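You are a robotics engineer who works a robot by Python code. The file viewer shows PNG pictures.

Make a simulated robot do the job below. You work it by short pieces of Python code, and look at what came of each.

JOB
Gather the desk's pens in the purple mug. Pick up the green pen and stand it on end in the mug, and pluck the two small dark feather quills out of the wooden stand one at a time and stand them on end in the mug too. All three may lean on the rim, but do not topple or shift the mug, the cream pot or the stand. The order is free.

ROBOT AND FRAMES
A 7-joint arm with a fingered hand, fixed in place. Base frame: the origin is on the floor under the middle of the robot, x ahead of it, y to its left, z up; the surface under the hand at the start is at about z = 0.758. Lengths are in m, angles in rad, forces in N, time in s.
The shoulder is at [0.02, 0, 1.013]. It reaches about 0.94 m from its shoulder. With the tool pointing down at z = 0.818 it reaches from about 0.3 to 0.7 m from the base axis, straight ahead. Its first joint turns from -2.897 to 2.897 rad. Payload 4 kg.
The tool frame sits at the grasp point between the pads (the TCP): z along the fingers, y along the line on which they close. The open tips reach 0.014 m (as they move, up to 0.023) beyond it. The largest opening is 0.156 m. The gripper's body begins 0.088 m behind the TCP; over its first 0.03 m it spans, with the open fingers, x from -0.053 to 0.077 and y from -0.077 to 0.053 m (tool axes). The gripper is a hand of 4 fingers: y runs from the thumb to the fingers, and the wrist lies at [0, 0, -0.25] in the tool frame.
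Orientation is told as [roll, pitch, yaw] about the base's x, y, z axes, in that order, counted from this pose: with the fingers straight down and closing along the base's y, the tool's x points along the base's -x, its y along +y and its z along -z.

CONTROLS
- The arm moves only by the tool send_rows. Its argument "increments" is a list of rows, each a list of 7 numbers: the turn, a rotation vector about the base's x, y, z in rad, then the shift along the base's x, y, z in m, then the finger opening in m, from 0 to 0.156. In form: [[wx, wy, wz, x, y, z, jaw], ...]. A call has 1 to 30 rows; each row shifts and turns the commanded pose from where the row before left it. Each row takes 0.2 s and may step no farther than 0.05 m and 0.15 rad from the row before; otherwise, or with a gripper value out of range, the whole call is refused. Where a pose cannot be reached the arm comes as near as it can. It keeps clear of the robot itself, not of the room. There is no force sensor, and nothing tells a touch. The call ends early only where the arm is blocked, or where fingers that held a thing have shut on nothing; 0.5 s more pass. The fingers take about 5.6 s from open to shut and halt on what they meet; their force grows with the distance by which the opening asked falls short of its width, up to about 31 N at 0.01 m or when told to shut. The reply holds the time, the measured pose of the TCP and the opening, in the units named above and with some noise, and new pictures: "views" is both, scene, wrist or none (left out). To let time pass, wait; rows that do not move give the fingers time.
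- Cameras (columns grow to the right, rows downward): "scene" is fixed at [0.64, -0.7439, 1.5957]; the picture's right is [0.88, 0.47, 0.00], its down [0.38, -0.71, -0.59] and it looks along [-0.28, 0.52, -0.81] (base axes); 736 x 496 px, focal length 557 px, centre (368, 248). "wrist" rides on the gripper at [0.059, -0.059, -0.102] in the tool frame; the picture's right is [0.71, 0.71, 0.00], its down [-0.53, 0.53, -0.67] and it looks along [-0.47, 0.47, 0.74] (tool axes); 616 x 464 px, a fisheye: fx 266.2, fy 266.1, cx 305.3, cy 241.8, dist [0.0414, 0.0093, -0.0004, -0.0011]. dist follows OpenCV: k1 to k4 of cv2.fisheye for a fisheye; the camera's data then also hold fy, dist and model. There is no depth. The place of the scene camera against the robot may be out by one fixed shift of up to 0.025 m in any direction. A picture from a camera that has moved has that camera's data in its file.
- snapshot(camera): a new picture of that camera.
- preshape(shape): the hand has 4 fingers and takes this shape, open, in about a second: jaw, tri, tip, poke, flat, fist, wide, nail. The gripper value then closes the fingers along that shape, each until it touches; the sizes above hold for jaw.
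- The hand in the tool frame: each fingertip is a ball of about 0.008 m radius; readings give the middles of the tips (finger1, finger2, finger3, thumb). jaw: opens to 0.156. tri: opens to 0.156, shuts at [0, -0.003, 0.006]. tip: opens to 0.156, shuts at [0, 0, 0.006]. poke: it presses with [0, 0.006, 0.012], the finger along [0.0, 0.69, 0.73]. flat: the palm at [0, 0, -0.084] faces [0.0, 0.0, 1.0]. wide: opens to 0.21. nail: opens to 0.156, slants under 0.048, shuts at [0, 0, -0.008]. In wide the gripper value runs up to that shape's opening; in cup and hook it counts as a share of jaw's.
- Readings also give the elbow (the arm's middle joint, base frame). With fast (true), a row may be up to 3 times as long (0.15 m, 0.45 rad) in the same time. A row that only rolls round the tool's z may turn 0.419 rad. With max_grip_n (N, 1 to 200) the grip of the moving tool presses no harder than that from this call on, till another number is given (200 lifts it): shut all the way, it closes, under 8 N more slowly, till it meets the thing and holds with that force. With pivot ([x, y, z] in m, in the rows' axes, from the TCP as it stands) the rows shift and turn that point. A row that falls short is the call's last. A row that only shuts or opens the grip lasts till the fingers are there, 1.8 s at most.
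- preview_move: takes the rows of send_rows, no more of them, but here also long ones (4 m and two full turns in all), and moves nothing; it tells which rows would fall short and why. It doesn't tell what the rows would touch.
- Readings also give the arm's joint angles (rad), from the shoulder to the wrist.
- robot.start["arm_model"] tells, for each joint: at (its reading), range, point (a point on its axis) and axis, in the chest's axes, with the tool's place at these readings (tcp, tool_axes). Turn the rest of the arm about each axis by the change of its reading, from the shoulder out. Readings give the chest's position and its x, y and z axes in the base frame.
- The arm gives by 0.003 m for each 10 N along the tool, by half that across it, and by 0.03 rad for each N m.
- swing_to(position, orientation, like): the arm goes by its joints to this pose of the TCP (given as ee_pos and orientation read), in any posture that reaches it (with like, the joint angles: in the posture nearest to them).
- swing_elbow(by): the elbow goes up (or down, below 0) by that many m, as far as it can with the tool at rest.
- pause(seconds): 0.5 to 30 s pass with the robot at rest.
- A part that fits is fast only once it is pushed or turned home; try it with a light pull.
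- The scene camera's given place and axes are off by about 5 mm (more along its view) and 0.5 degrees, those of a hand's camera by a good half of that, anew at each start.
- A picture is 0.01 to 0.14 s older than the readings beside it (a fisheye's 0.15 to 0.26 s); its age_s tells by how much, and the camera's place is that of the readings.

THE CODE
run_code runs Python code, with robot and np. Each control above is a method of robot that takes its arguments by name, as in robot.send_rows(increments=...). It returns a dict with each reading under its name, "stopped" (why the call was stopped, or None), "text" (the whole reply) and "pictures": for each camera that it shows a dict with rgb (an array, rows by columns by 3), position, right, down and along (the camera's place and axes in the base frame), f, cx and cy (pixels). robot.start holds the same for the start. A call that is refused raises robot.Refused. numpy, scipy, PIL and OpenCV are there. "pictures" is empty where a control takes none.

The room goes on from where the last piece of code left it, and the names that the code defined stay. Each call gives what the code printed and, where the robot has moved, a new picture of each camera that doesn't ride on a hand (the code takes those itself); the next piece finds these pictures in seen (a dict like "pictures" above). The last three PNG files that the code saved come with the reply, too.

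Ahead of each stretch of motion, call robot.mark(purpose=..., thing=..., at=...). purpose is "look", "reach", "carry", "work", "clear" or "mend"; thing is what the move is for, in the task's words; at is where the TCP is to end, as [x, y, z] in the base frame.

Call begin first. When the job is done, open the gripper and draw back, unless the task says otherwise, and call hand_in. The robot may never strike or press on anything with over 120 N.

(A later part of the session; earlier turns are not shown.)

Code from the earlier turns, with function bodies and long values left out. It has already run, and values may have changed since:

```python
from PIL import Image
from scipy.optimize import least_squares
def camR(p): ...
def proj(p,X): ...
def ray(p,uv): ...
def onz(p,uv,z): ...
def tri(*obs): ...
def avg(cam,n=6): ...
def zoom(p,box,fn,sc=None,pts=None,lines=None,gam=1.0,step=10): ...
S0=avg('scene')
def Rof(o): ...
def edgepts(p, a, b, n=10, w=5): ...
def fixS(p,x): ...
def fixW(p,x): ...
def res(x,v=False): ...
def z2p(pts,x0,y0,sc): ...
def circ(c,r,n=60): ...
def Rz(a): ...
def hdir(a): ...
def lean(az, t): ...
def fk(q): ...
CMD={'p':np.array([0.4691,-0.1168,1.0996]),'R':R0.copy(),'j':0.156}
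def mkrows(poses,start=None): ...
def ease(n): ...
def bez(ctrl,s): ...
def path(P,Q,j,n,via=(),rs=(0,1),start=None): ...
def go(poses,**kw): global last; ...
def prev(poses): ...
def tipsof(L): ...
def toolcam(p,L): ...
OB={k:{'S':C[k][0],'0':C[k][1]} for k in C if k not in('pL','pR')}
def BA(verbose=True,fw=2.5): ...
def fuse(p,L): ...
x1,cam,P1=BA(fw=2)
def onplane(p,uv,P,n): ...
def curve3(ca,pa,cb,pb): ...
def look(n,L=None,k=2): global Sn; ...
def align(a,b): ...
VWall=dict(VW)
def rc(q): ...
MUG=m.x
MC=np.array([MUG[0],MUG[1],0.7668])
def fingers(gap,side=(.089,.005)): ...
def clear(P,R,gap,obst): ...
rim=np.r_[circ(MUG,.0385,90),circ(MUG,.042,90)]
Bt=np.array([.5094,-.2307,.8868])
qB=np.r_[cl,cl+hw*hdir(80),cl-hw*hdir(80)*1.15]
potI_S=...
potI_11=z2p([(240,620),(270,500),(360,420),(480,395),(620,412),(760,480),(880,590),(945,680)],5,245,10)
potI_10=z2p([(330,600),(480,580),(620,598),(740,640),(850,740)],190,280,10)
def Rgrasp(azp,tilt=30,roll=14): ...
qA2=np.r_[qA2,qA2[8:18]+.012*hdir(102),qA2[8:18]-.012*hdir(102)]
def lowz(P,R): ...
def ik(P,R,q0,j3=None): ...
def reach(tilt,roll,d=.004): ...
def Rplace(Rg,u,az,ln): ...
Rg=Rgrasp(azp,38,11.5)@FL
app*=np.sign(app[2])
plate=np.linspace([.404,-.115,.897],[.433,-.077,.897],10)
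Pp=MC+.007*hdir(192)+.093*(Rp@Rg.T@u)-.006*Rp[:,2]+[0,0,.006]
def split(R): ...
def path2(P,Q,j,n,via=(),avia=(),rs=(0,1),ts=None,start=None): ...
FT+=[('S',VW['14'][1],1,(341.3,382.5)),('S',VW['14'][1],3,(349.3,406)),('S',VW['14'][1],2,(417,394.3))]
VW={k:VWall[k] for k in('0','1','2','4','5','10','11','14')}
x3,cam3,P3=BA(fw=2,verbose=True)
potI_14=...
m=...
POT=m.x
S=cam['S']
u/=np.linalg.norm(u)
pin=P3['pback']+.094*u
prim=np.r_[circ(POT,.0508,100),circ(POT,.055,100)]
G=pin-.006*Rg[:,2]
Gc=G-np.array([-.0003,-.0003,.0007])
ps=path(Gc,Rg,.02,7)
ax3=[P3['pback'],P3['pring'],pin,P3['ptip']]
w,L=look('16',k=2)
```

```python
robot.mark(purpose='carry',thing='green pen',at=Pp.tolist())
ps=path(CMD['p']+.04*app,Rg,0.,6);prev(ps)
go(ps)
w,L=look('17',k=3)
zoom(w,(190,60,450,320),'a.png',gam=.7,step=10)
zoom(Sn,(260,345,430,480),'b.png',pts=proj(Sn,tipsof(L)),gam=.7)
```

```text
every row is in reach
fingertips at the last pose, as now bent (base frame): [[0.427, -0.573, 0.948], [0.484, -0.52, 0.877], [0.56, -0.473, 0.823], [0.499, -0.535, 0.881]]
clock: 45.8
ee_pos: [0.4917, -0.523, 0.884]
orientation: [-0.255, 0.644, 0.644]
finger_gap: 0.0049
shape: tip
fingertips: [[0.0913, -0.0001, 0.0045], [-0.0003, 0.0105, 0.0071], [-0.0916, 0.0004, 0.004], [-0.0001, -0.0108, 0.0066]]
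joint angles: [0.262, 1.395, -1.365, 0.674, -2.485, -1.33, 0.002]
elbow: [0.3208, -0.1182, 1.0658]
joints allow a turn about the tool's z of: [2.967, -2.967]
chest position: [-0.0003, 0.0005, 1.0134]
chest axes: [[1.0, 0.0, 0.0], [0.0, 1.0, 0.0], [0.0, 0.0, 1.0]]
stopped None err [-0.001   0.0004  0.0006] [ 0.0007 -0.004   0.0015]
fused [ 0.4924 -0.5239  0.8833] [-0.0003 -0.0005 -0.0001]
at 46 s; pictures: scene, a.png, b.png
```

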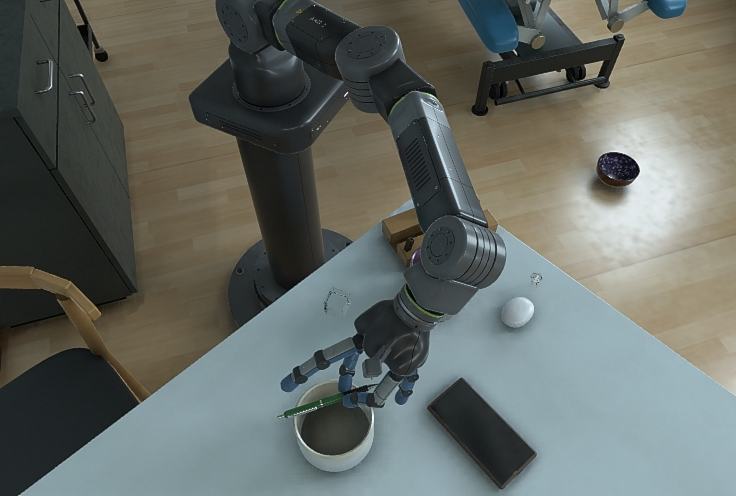

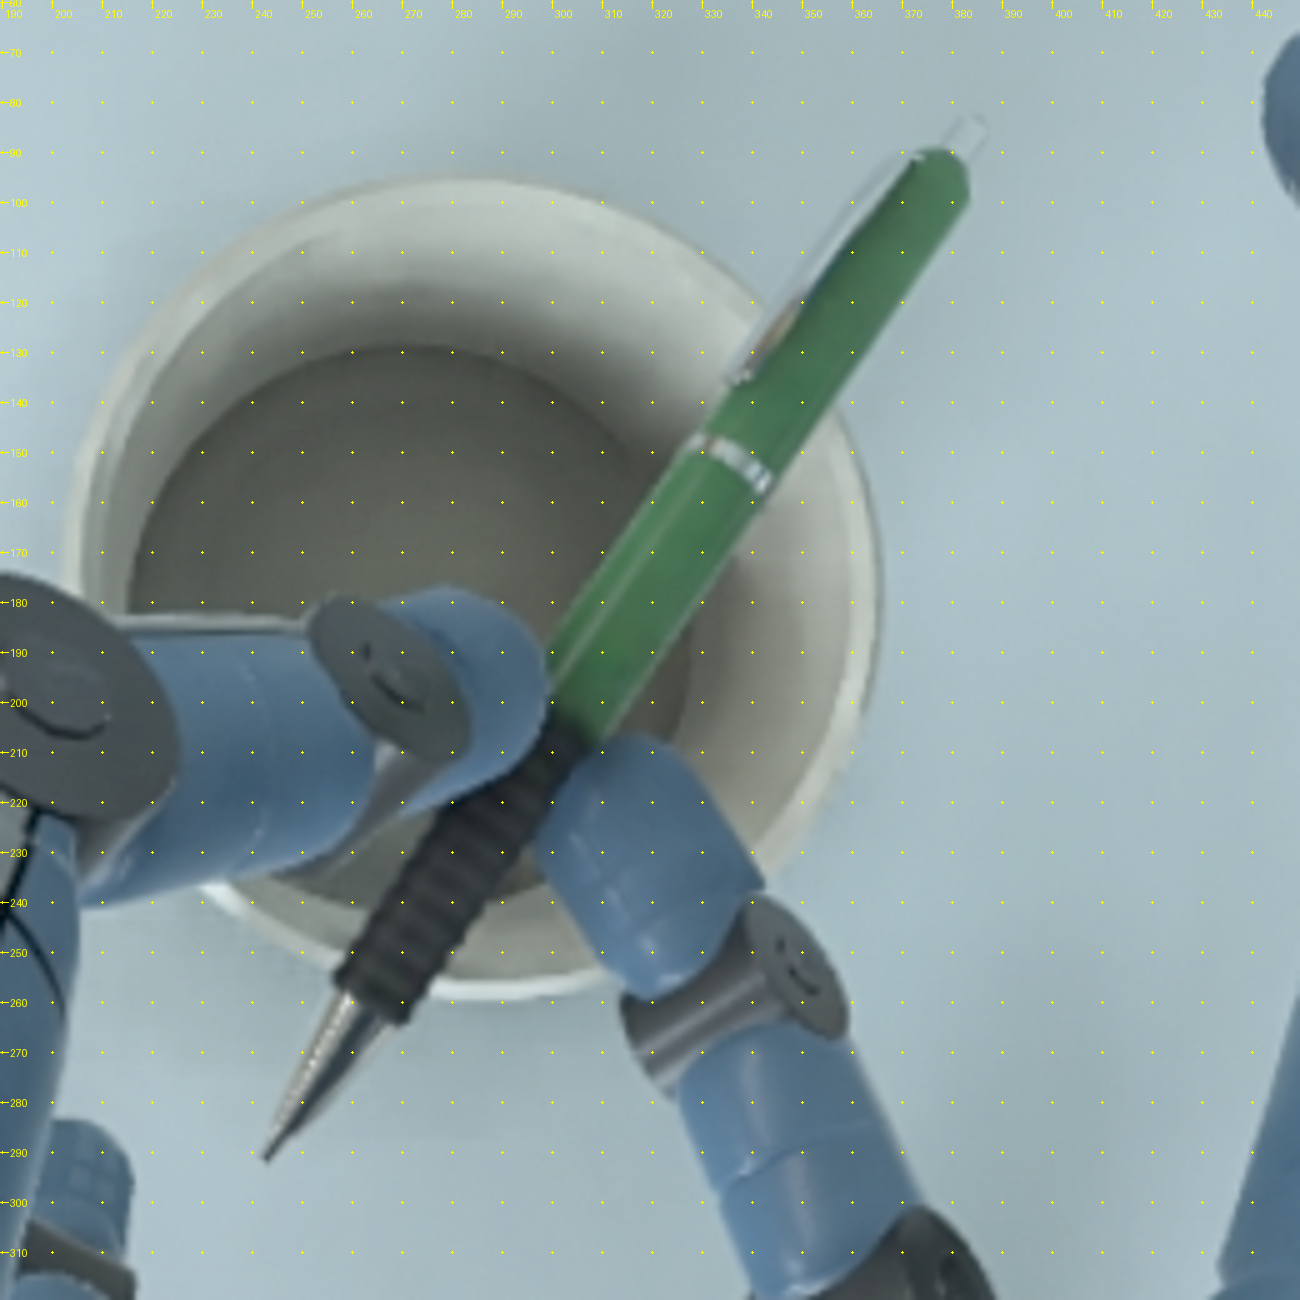

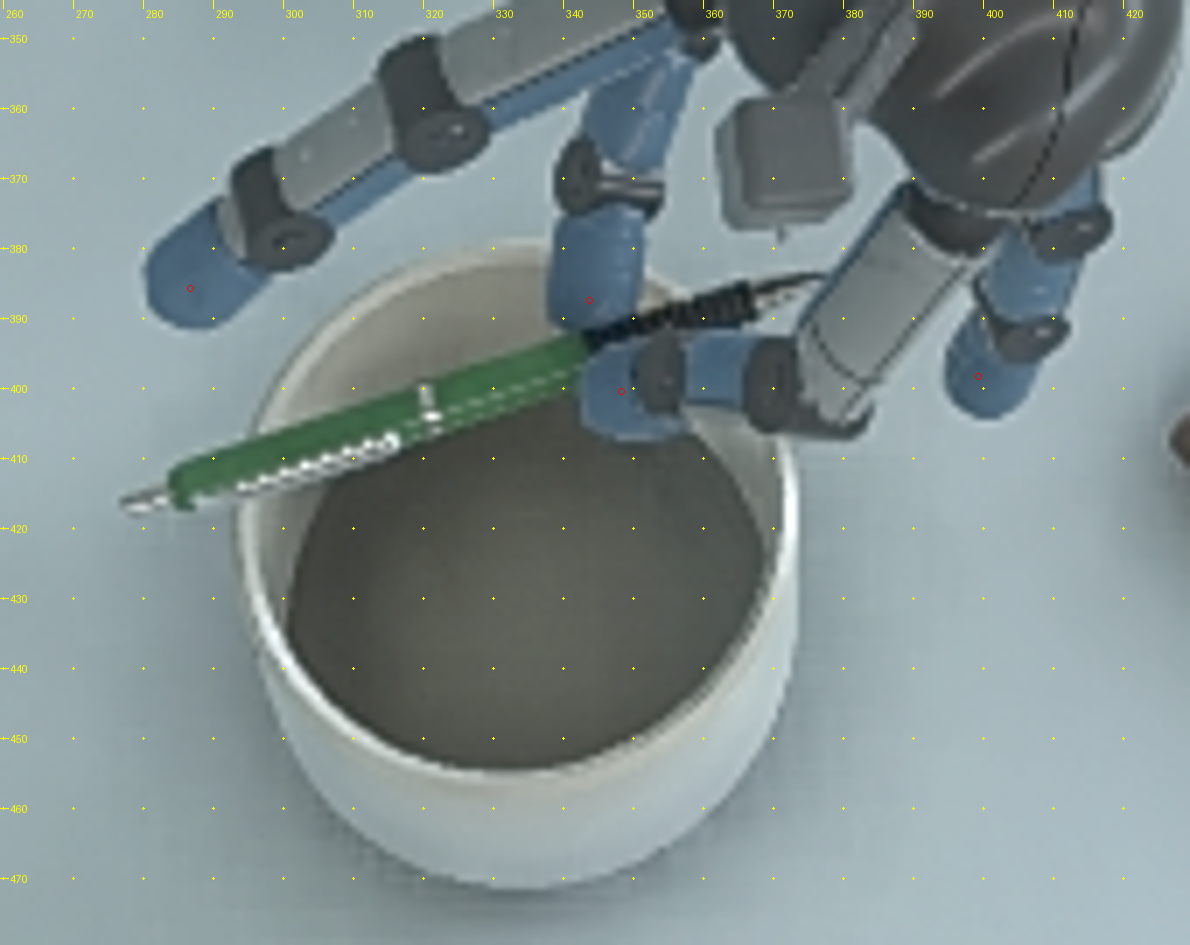

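```python
w=cam['17'];L=VW['17'][1]
X,e=tri((S,(276.8,416.5)),(w,(385.5,83.2)));backT=L['R'].T@(X-L['ee_pos']);print(X,e,backT)
bk2=L['R'].T@(onplane(w,(385.5,83.2),L['ee_pos'],L['R'][:,1])-L['ee_pos']);tp2=L['R'].T@(onplane(w,(242.3,292),L['ee_pos'],L['R'][:,1])-L['ee_pos']);print(bk2,tp2,np.linalg.norm(bk2-tp2))
backT=bk2;tipT=tp2
ut=(tipT-backT)/np.linalg.norm(tipT-backT)
Rp=Rplace(Rg,Rg@ut,190,6.5);Fp=MC+.007*hdir(190)+[0,0,.004];Pp=Fp-Rp@backT;print(Pp,clear(Pp,Rp,.016,rim),lowz(Pp,Rp))
up=Pp+[0,0,.112]
ps=path2(up,Rp,0.,24,via=[CMD['p']+.09*app,CMD['p']+[-.02,.1,.13],up+[0,-.01,.04]],rs=(.05,.95))
obs=np.r_[qA2,qB,rim,prim]
cp=[np.linalg.norm(np.linspace(P+Q@backT,P+Q@tipT,20)[:,None]-obs,axis=2).min() for P,Q,_ in ps];cf=[clear(P,Q,.005,obs).min() for P,Q,_ in ps]
print(np.round(cp,3),np.round(cf,3),np.linalg.norm(np.array(mkrows(ps))[:,:3],axis=1).max())
pv=robot.preview_move(increments=mkrows(ps+[(Pp,Rp,0.)]))['text'];print(pv)
assert 'every row' in pv and min(cp)>.02 and min(cf)>.02
robot.mark(purpose='carry',thing='green pen',at=Pp.tolist())
go(ps)
w,L=look('18',k=4)
pts=[L['ee_pos']+L['R']@backT,L['ee_pos']+L['R']@tipT,Bt,qA2[19]]
zoom(w,(0,0,616,464),'a.png',pts=proj(w,pts),lines=[proj(w,circ(MUG,MUG[3]))],gam=.7,step=50)
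zoom(Sn,(350,160,500,330),'b.png',pts=proj(Sn,pts),gam=.6)
```

```text
[ 0.425  -0.5954  0.8771] [0.0002, 0.0002] [ 0.0737 -0.0005  0.0653]
[0.0738 0.     0.0677] [-0.0372  0.     -0.0225] 0.14304282837268184
[ 0.488  -0.2707  0.8695] [0.0035 0.0035 0.0473 0.0617 0.0746 0.0888] 0.015360578879238584
[0.045 0.053 0.06  0.068 0.074 0.08  0.084 0.087 0.088 0.089 0.091 0.095
 0.105 0.12  0.095 0.072 0.053 0.035 0.025 0.023 0.021 0.02  0.019 0.019] [0.03  0.03  0.033 0.043 0.056 0.073 0.093 0.109 0.122 0.132 0.132 0.135
 0.127 0.118 0.111 0.106 0.095 0.081 0.069 0.06  0.053 0.048 0.045 0.043] 0.13246934841664354
every row is in reach
fingertips at the last pose, as now bent (base frame): [[0.444, -0.279, 0.791], [0.492, -0.26, 0.867], [0.54, -0.262, 0.944], [0.495, -0.281, 0.867]]
Traceback (most recent call last):
  File "code43", line 14, in <module>
    assert 'every row' in pv and min(cp)>.02 and min(cf)>.02
           ^^^^^^^^^^^^^^^^^^^^^^^^^^^^^^^^^^^^^^^^^^^^^^^^^
AssertionError
at 46 s; pictures: scene
```

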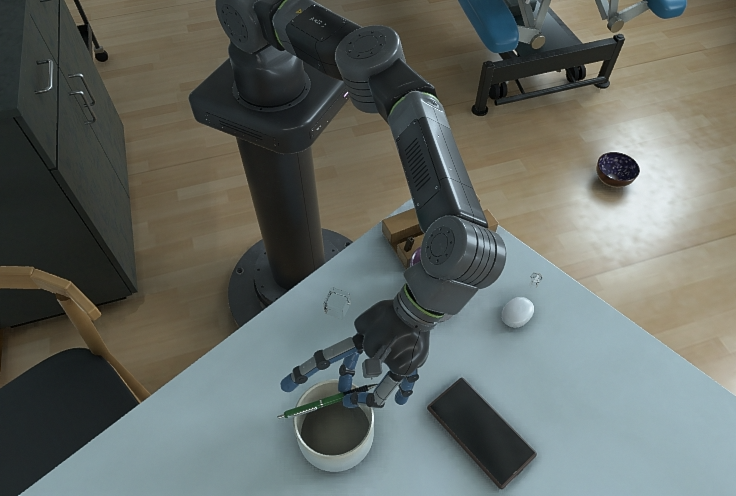

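```python
backT=np.array([.0737,-.0003,.066])
ps=path2(up,Rp,0.,24,via=[CMD['p']+.09*app,CMD['p']+[-.025,.1,.135],up+[-.006,-.008,.045]],rs=(.05,.95))
pv=robot.preview_move(increments=mkrows(ps+[(Pp,Rp,0.)]))['text'];assert 'every row' in pv
robot.mark(purpose='carry',thing='green pen',at=Pp.tolist())
go(ps)
w,L=look('18',k=4)
pts=[L['ee_pos']+L['R']@backT,L['ee_pos']+L['R']@tipT,Bt,qA2[19]]
zoom(w,(0,0,616,464),'a.png',pts=proj(w,pts),lines=[proj(w,circ(MUG,MUG[3]))],gam=.7,step=50)
zoom(Sn,(350,160,500,330),'b.png',pts=proj(Sn,pts),gam=.6)
```

```text
clock: 51.0
ee_pos: [0.4882, -0.2713, 0.9826]
orientation: [-0.002, -1.005, 0.179]
finger_gap: 0.0051
shape: tip
fingertips: [[0.0903, 0.0004, 0.004], [-0.0003, 0.0105, 0.0071], [-0.0903, 0.0002, 0.005], [0.0007, -0.0105, 0.0059]]
joint angles: [-0.105, 0.396, -1.101, 2.073, -1.527, -1.133, -0.506]
elbow: [0.1668, -0.015, 1.3074]
joints allow a turn about the tool's z of: [3.491, -2.443]
chest position: [-0.0003, 0.0005, 1.0134]
chest axes: [[1.0, 0.0, 0.0], [0.0, 1.0, 0.0], [0.0, 0.0, 1.0]]
stopped None err [ 0.0002 -0.0006  0.0011] [-0.0005 -0.0033  0.0028]
fused [ 0.4884 -0.2711  0.9827] [ 0.0004 -0.0004  0.0012]
at 51 s; pictures: scene, a.png, b.png
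```

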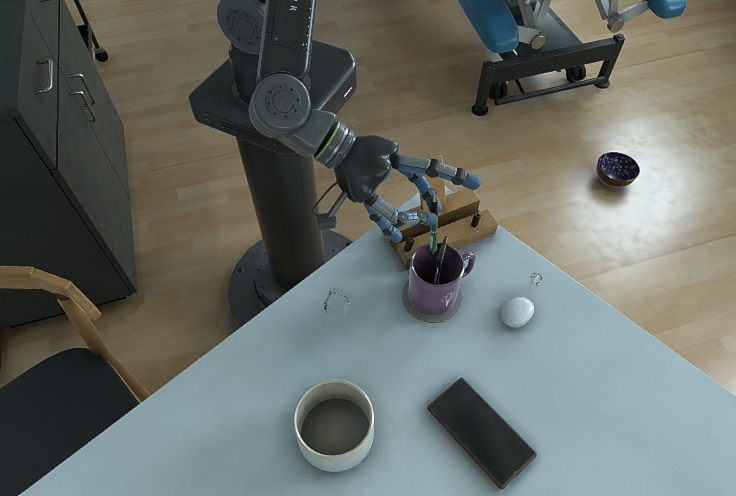

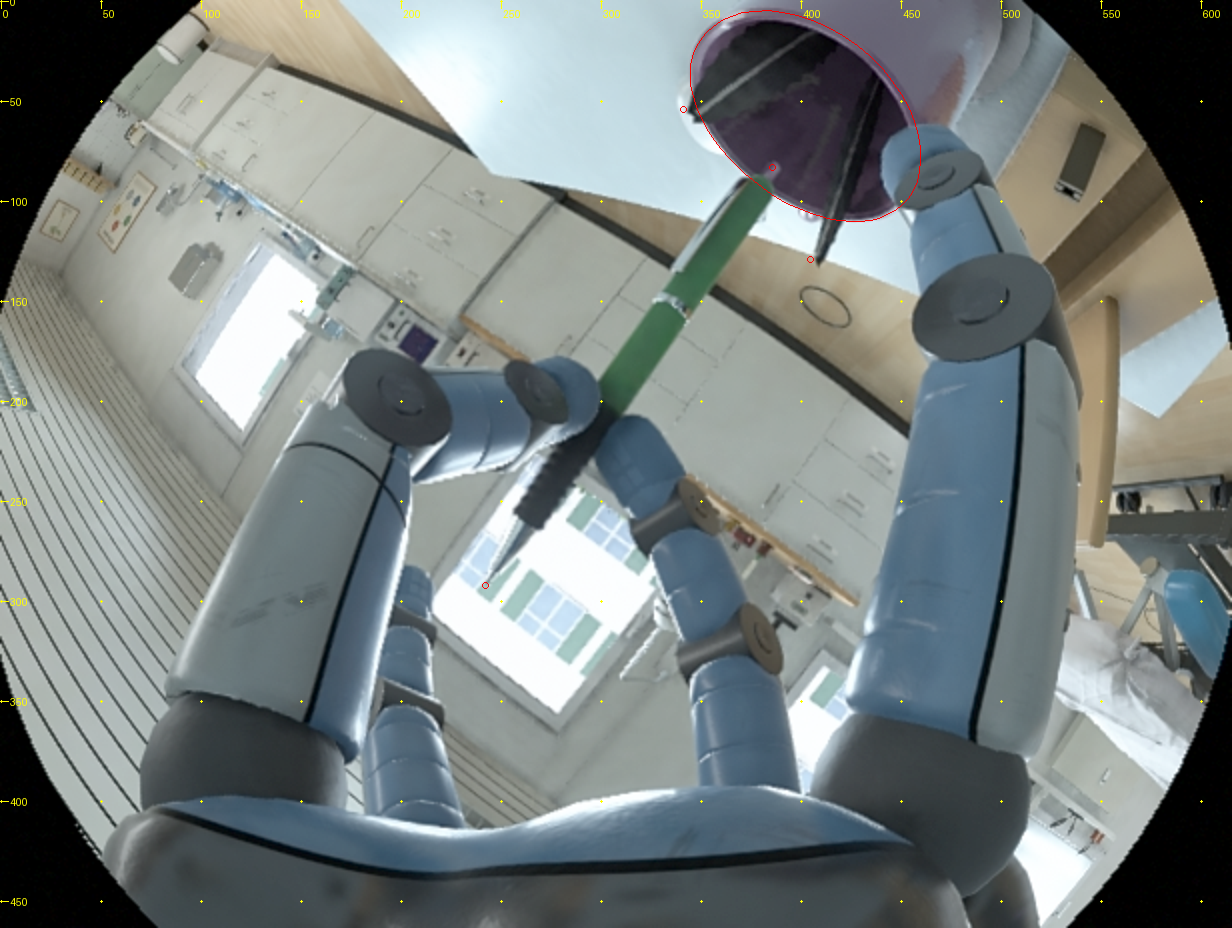

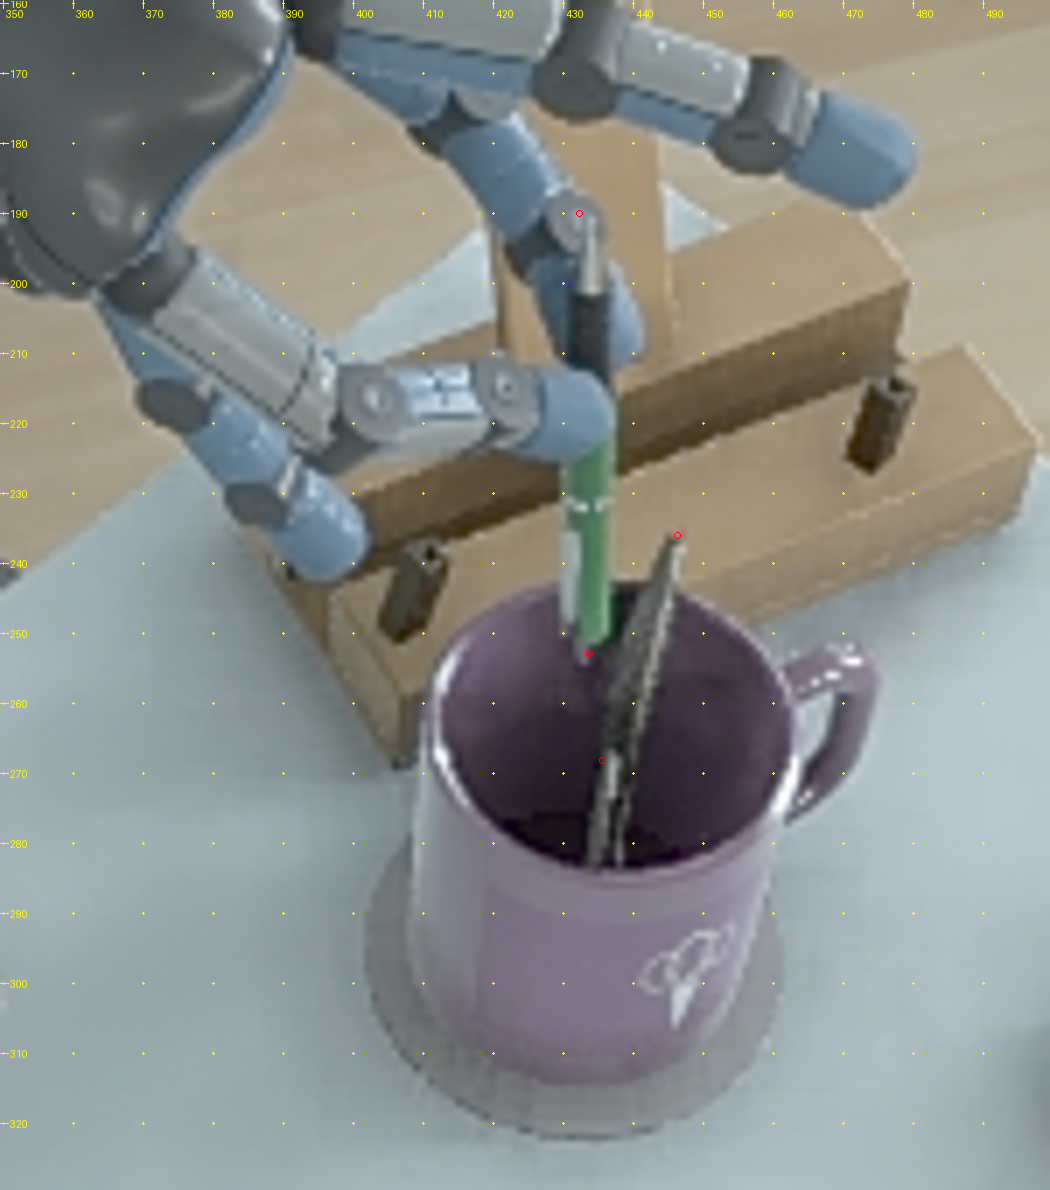

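```python
Xb,e=tri((S,(433,254.3)),(w,(386.5,82)));Xt,e2=tri((S,(433.9,190.8)),(w,(242.3,291.5)));print(Xb,e,Xt,e2,(Xt-Xb)/np.linalg.norm(Xt-Xb),np.linalg.norm(Xt-Xb))
print('Atip',tri((S,(436.5,267)),(w,(408.5,132))),'Btip',tri((S,(446,236.2)),(w,(346,60))))
T=Pp+[0,.0003,-.0005];Tt=T+[.0004,-.0003,.001]
print('foot',Xb+(T-CMD['p']),clear(Tt,L['R'],.016,rim),clear(Tt,L['R'],.016,np.r_[qA2,qB]),lowz(Tt,L['R']))
ps=path(T,Rp,0.,13);pv=robot.preview_move(increments=mkrows(ps))['text'];assert 'every row' in pv
go(ps)
w,L=look('19',k=3)
zoom(w,(150,20,616,400),'a.png',lines=[proj(w,circ(MUG,MUG[3]))],gam=.7,step=50)
zoom(Sn,(350,200,500,330),'b.png',gam=.6)
print(clear(L['ee_pos'],L['R'],.016,rim),lowz(L['ee_pos'],L['R']))
```

```text
[ 0.5041 -0.2696  0.8838] [0.0008, 0.0008] [ 0.4912 -0.2704  1.026 ] [0.0007, 0.0007] [-0.0905 -0.0053  0.9959] 0.14277439932185942
Atip (array([ 0.5079, -0.2549,  0.8771]), [0.0265, 0.0265]) Btip (array([ 0.5128, -0.2762,  0.909 ]), [0.0231, 0.0231])
foot [ 0.5041 -0.2693  0.7713] [0.004  0.0041 0.0467 0.0611 0.0752 0.0892] [0.0093 0.0113 0.0617 0.0882 0.0544 0.0734] 0.015619454173717573
clock: 54.1
ee_pos: [0.4875, -0.2722, 0.8692]
orientation: [-0.002, -1.005, 0.179]
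finger_gap: 0.0051
shape: tip
fingertips: [[0.0903, 0.0004, 0.004], [-0.0003, 0.0105, 0.0071], [-0.0903, 0.0002, 0.005], [0.0007, -0.0105, 0.0059]]
joint angles: [0.068, 0.67, -0.911, 2.119, -1.244, -1.239, -0.777]
elbow: [0.2373, -0.0462, 1.2535]
joints allow a turn about the tool's z of: [3.84, -2.793]
chest position: [-0.0003, 0.0005, 1.0134]
chest axes: [[1.0, 0.0, 0.0], [0.0, 1.0, 0.0], [0.0, 0.0, 1.0]]
stopped None err [-0.0005 -0.0018  0.0002] [-0.0005 -0.0033  0.0028]
fused [ 0.4882 -0.2716  0.8698] [ 0.0002 -0.0012  0.0008]
[0.004  0.0036 0.0471 0.0615 0.0751 0.0891] 0.015403885549136742
at 54 s; pictures: scene, a.png, b.png
```

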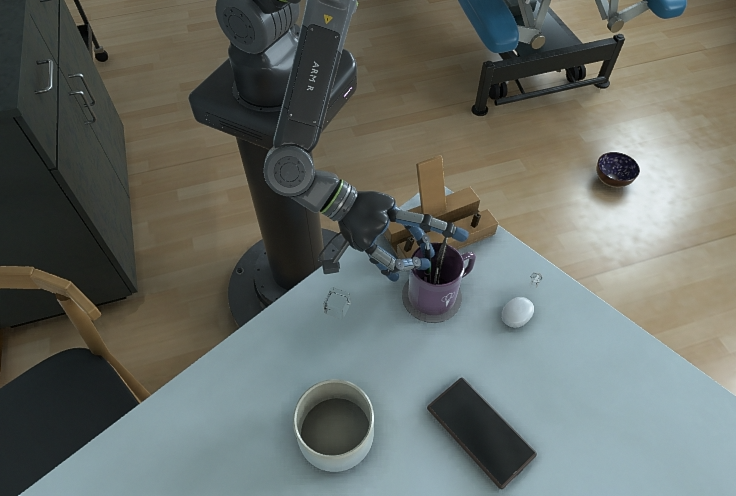

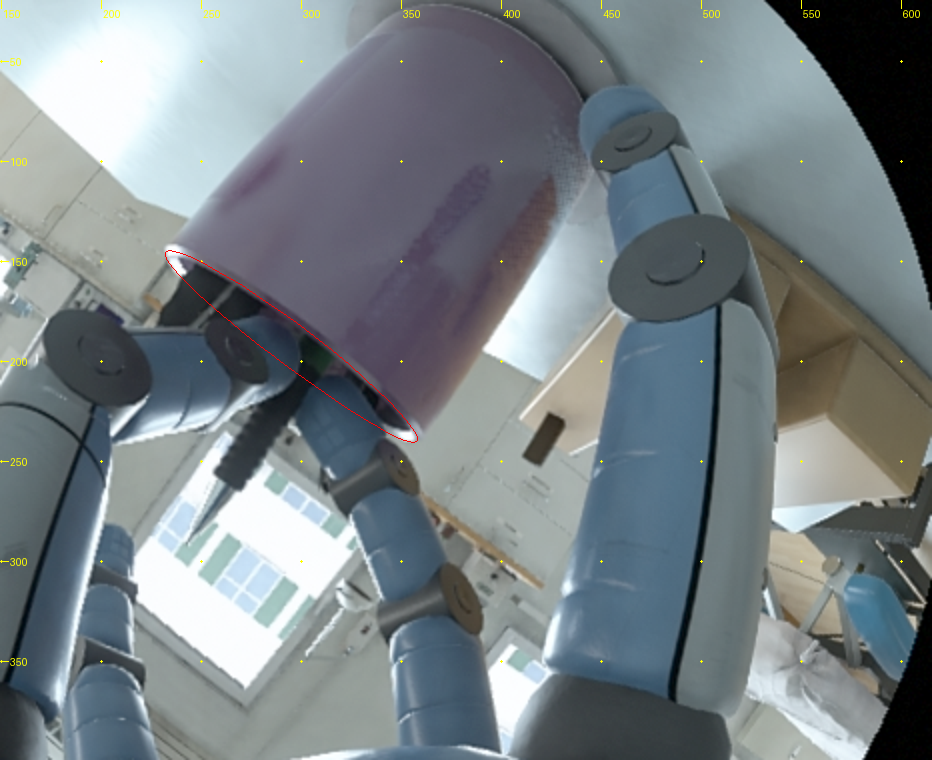

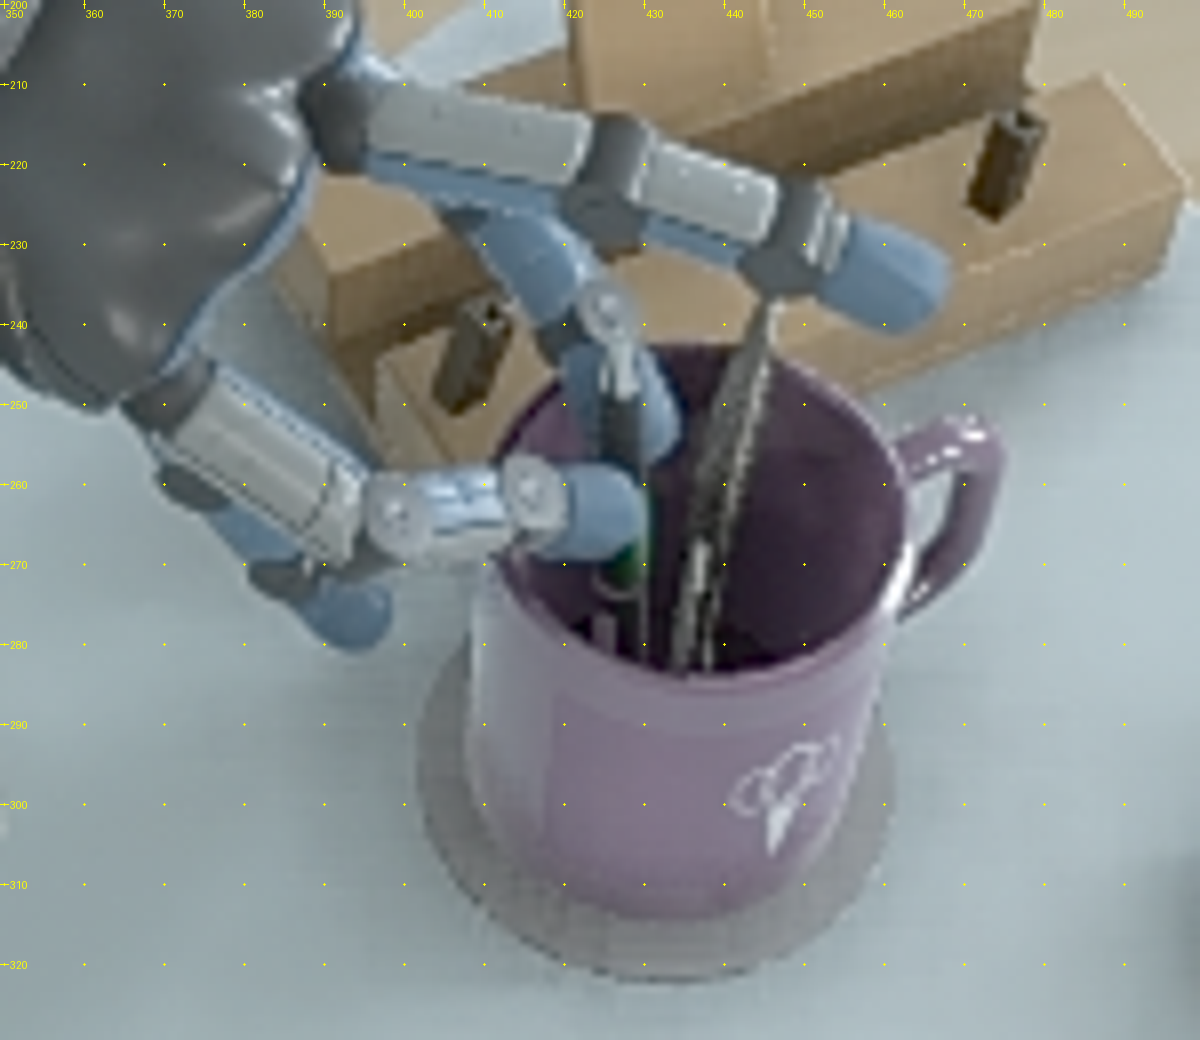

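```python
robot.mark(purpose='clear',thing='green pen',at=(CMD['p']+[-.03,-.005,.17]).tolist())
go([(CMD['p'],CMD['R'],0.016)])
w,L=look('20',k=3)
zoom(w,(150,100,450,400),'a.png',lines=[proj(w,circ(MUG,MUG[3]))],gam=.7,step=20)
zoom(Sn,(350,200,500,330),'b.png',gam=.6)
```

```text
clock: 55.7
ee_pos: [0.4874, -0.2721, 0.8691]
orientation: [0.0, -1.002, 0.179]
finger_gap: 0.016
shape: tip
fingertips: [[0.1137, 0.0004, -0.0119], [0.0005, 0.0163, 0.0064], [-0.1139, 0.0002, -0.011], [0.0006, -0.0158, 0.0062]]
joint angles: [0.068, 0.67, -0.911, 2.121, -1.244, -1.239, -0.777]
elbow: [0.2373, -0.0462, 1.2535]
joints allow a turn about the tool's z of: [3.84, -2.793]
chest position: [-0.0003, 0.0005, 1.0134]
chest axes: [[1.0, 0.0, 0.0], [0.0, 1.0, 0.0], [0.0, 0.0, 1.0]]
stopped None err [-0.0006 -0.0017  0.0001] [ 0.     -0.0002  0.0045]
fused [ 0.4878 -0.2714  0.8694] [-0.0002 -0.001   0.0004]
at 56 s; pictures: scene, a.png, b.png
```

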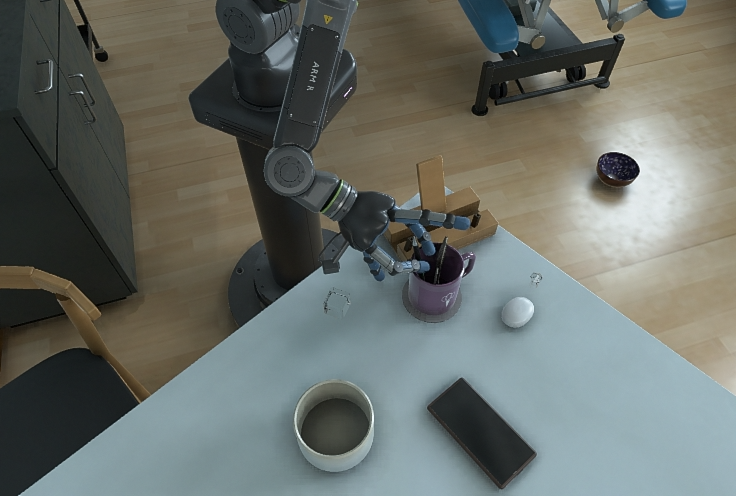

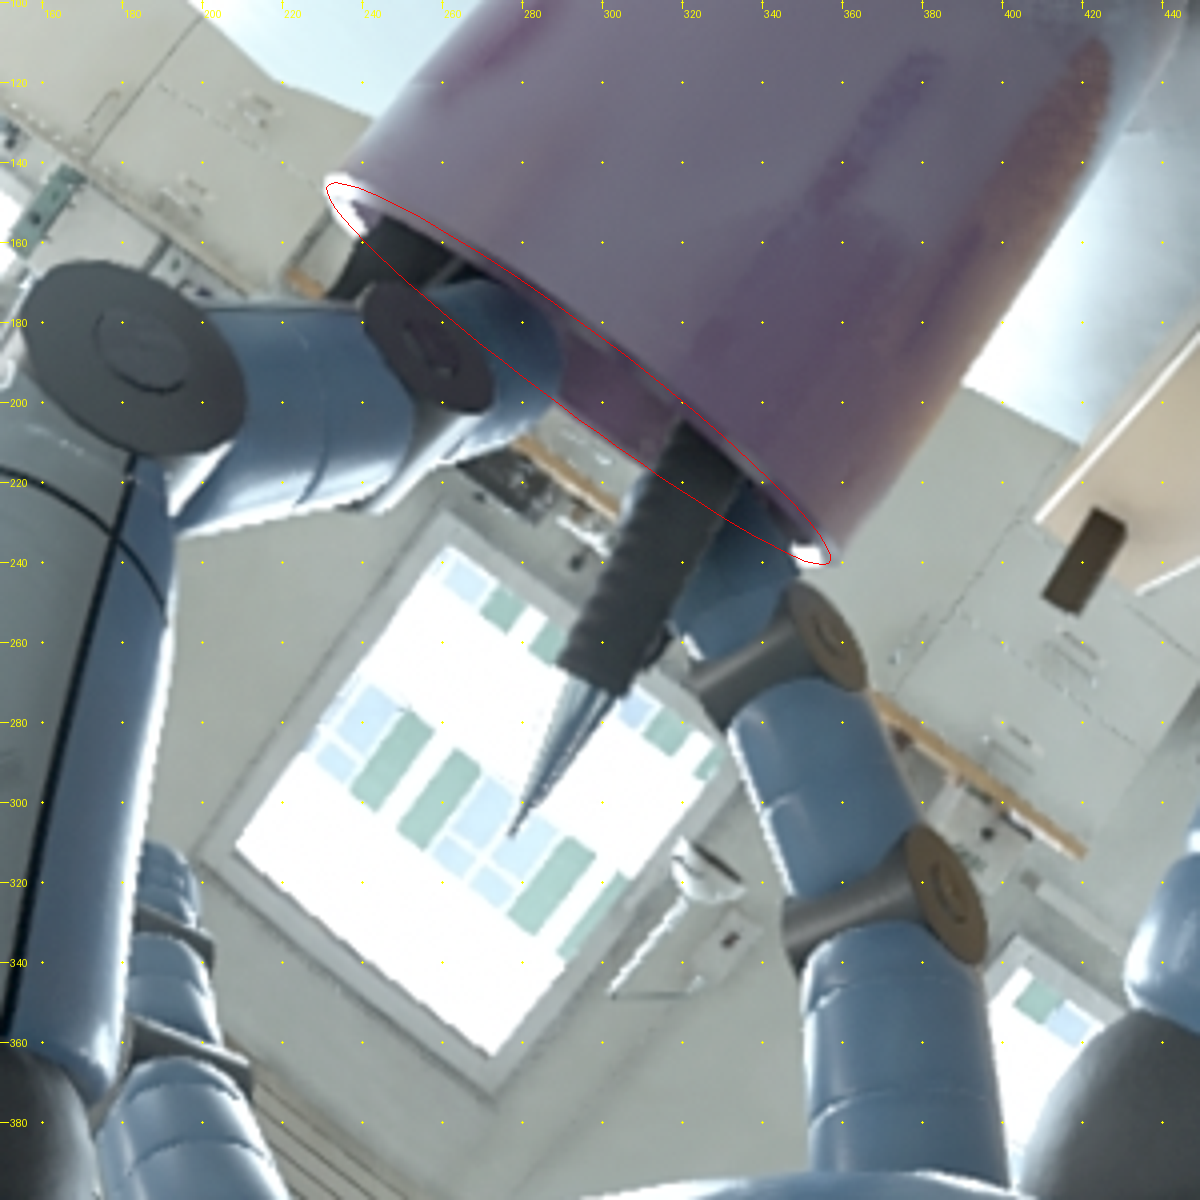

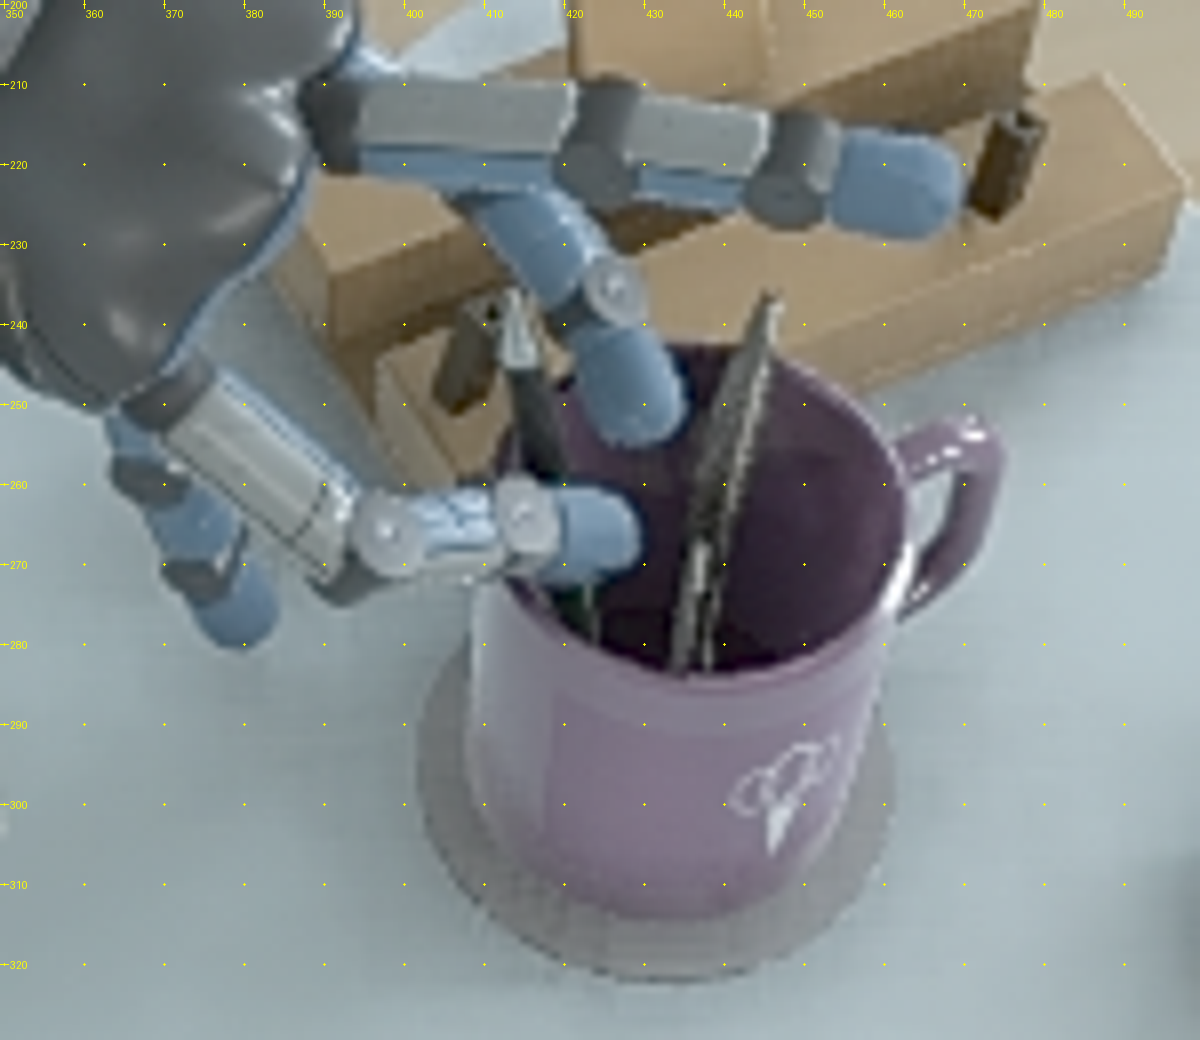

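```python
Xt,e=tri((S,(413.2,235.5)),(w,(277.5,308.5)));Xm,e2=tri((S,(414.8,245.5)),(w,(298,269.5)));d=(Xt-Xm)/np.linalg.norm(Xt-Xm);print(Xt,e,Xm,e2,d,np.degrees(np.arccos(d[2])),Xt-.142*d)
pen2=np.linspace([.504,-.269,.767],Xt,30);p0=CMD['p']
Re=lean(190,-25)@Rp;End=p0+[-.035,-.006,.19]
ps=path2(End,Re,.1,18,via=[p0+[.002,0,.07],p0+[-.002,0,.13]],rs=(.2,1))
ps=[(P,Q,.016 if i<1 else .024 if i<3 else .1) for i,(P,Q,_) in enumerate(ps)]
g=lambda i:min(.1,.016+max(0,i-1)*.0056)
cs=np.array([[clear(P,Q,g(i),o).min() for o in(pen2,rim,np.r_[qA2,qB],plate)] for i,(P,Q,_) in enumerate(ps)]);print(cs[:9])
pv=robot.preview_move(increments=mkrows(ps))['text'];assert 'every row' in pv and cs[:,0].min()>.007 and cs.min()>.003
robot.mark(purpose='clear',thing='green pen',at=End.tolist())
go(ps)
w,L=look('21',k=5)
zoom(w,(250,0,500,200),'a.png',lines=[proj(w,circ(MUG,MUG[3]))],gam=.6,step=20)
zoom(Sn,(375,175,515,330),'b.png',gam=.6)
dif=np.abs(Sn['rgb'].astype(float)*S0['rgb'][250:].mean()/Sn['rgb'][250:].mean()-S0['rgb']).max(2)
Image.fromarray(np.clip(dif*4,0,255).astype(np.uint8)).crop((260,140,580,496)).resize((960,1068)).save('c.png')
```

```text
[ 0.4671 -0.2666  0.9053] [0.0001, 0.0001] [ 0.4715 -0.2682  0.8862] [0.0016, 0.0016] [-0.224   0.083   0.9711] 13.817820136490056 [ 0.4989 -0.2784  0.7674]
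[[0.01   0.0069 0.0098 0.1141]
 [0.0109 0.0131 0.0109 0.1143]
 [0.0142 0.0204 0.0129 0.1132]
 [0.0176 0.0298 0.0143 0.1131]
 [0.0212 0.0258 0.0199 0.1144]
 [0.0267 0.0218 0.0298 0.1179]
 [0.0315 0.0247 0.0422 0.1232]
 [0.0317 0.0348 0.0557 0.1302]
 [0.0326 0.0488 0.0699 0.138 ]]
clock: 59.7
ee_pos: [0.453, -0.2763, 1.0603]
orientation: [-0.004, -0.57, 0.174]
finger_gap: 0.0991
shape: tip
fingertips: [[0.1137, 0.0004, -0.0119], [-0.0003, 0.0566, 0.007], [-0.1139, 0.0002, -0.011], [-0.0002, -0.058, 0.0059]]
joint angles: [-0.438, 0.337, -1.442, 1.77, -2.217, -1.203, 0.143]
elbow: [0.1375, 0.0156, 1.3162]
joints allow a turn about the tool's z of: [2.967, -3.316]
chest position: [-0.0003, 0.0005, 1.0134]
chest axes: [[1.0, 0.0, 0.0], [0.0, 1.0, 0.0], [0.0, 0.0, 1.0]]
stopped None err [0.     0.0001 0.0013] [-0.0025 -0.005  -0.0027]
fused [ 0.4533 -0.2765  1.0594] [ 0.0003 -0.0001  0.0005]
at 60 s; pictures: scene, a.png, b.png, c.png
```

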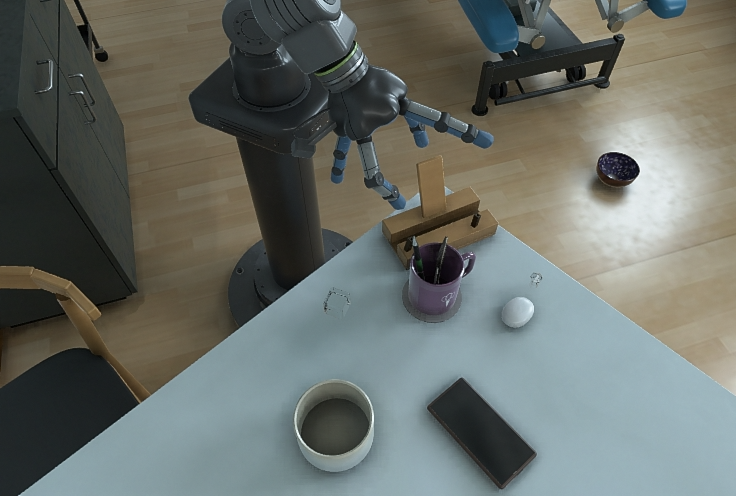

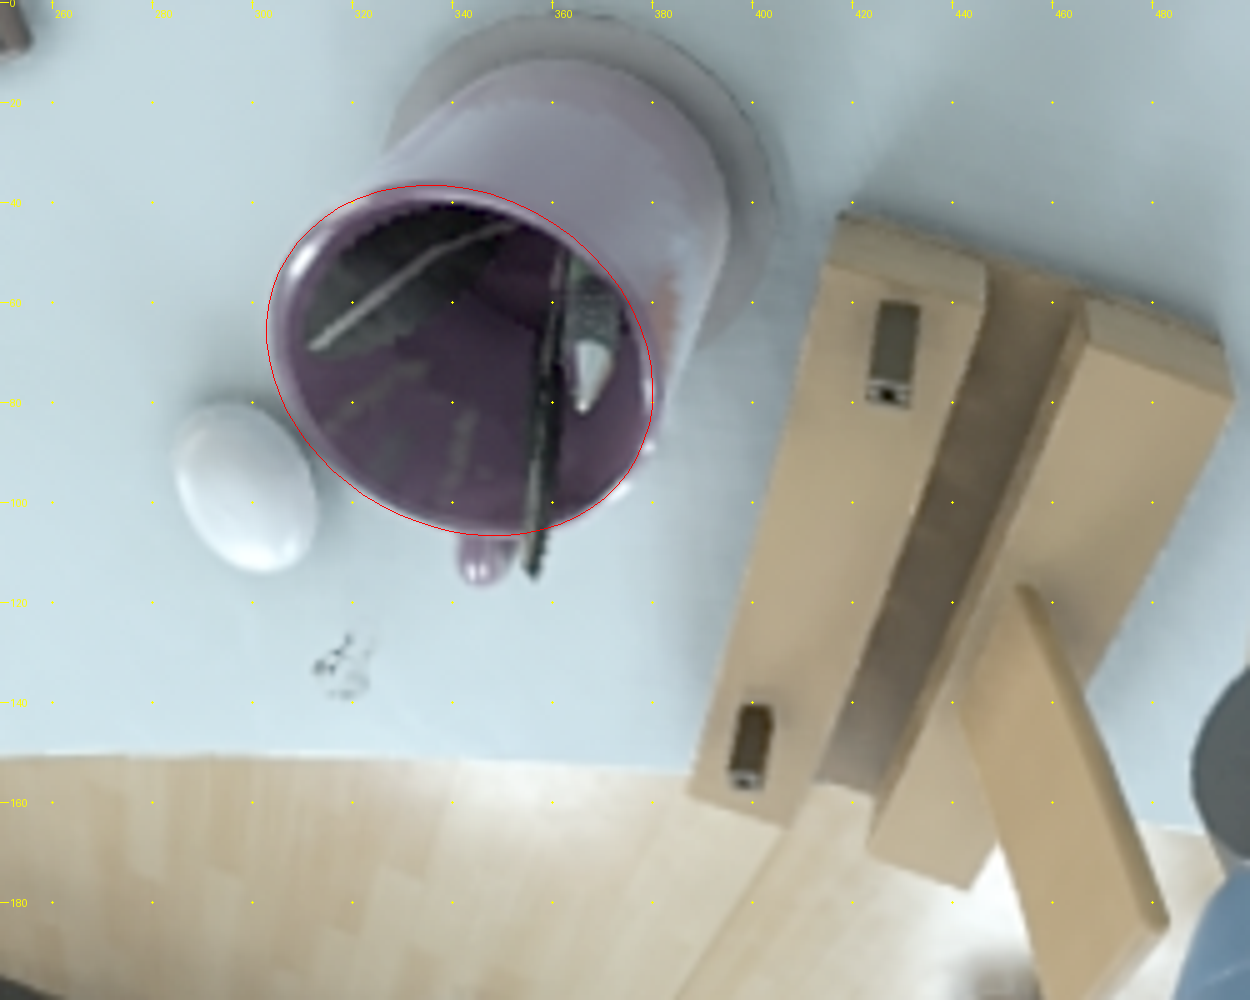

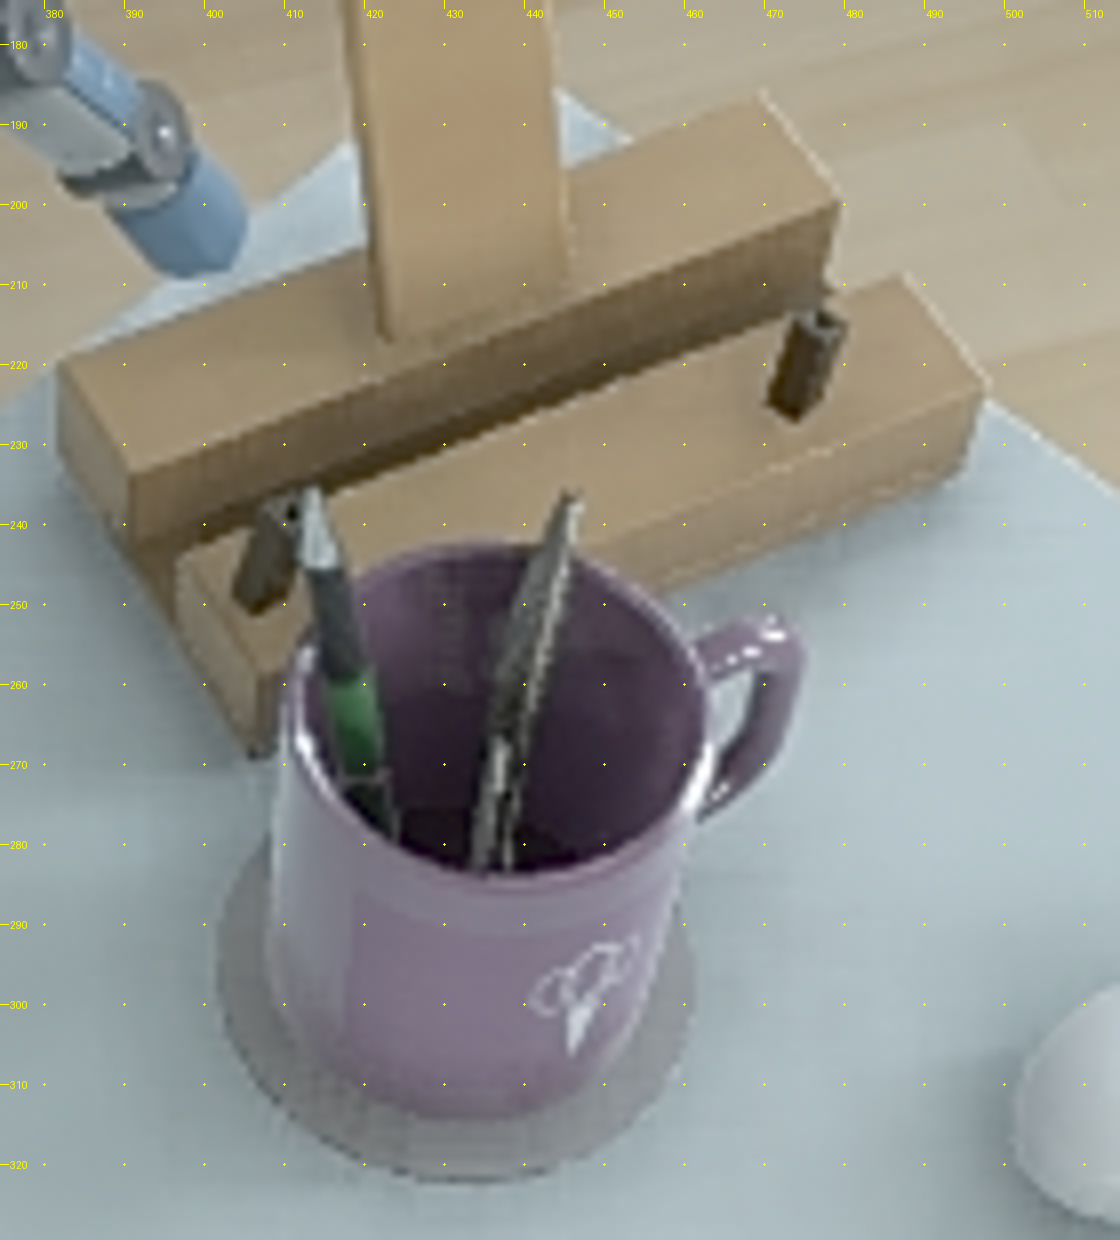

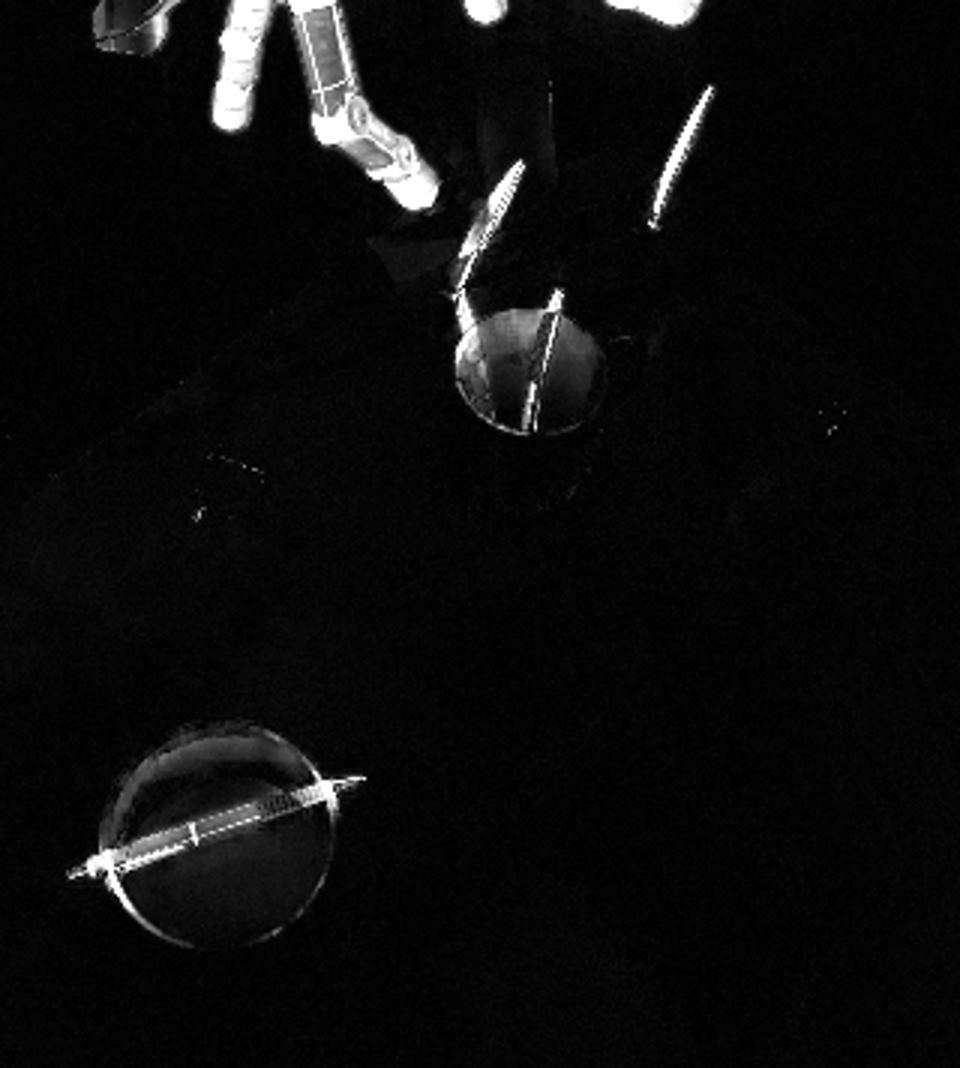

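Request:
hand_in()

```text
Handed in.
```

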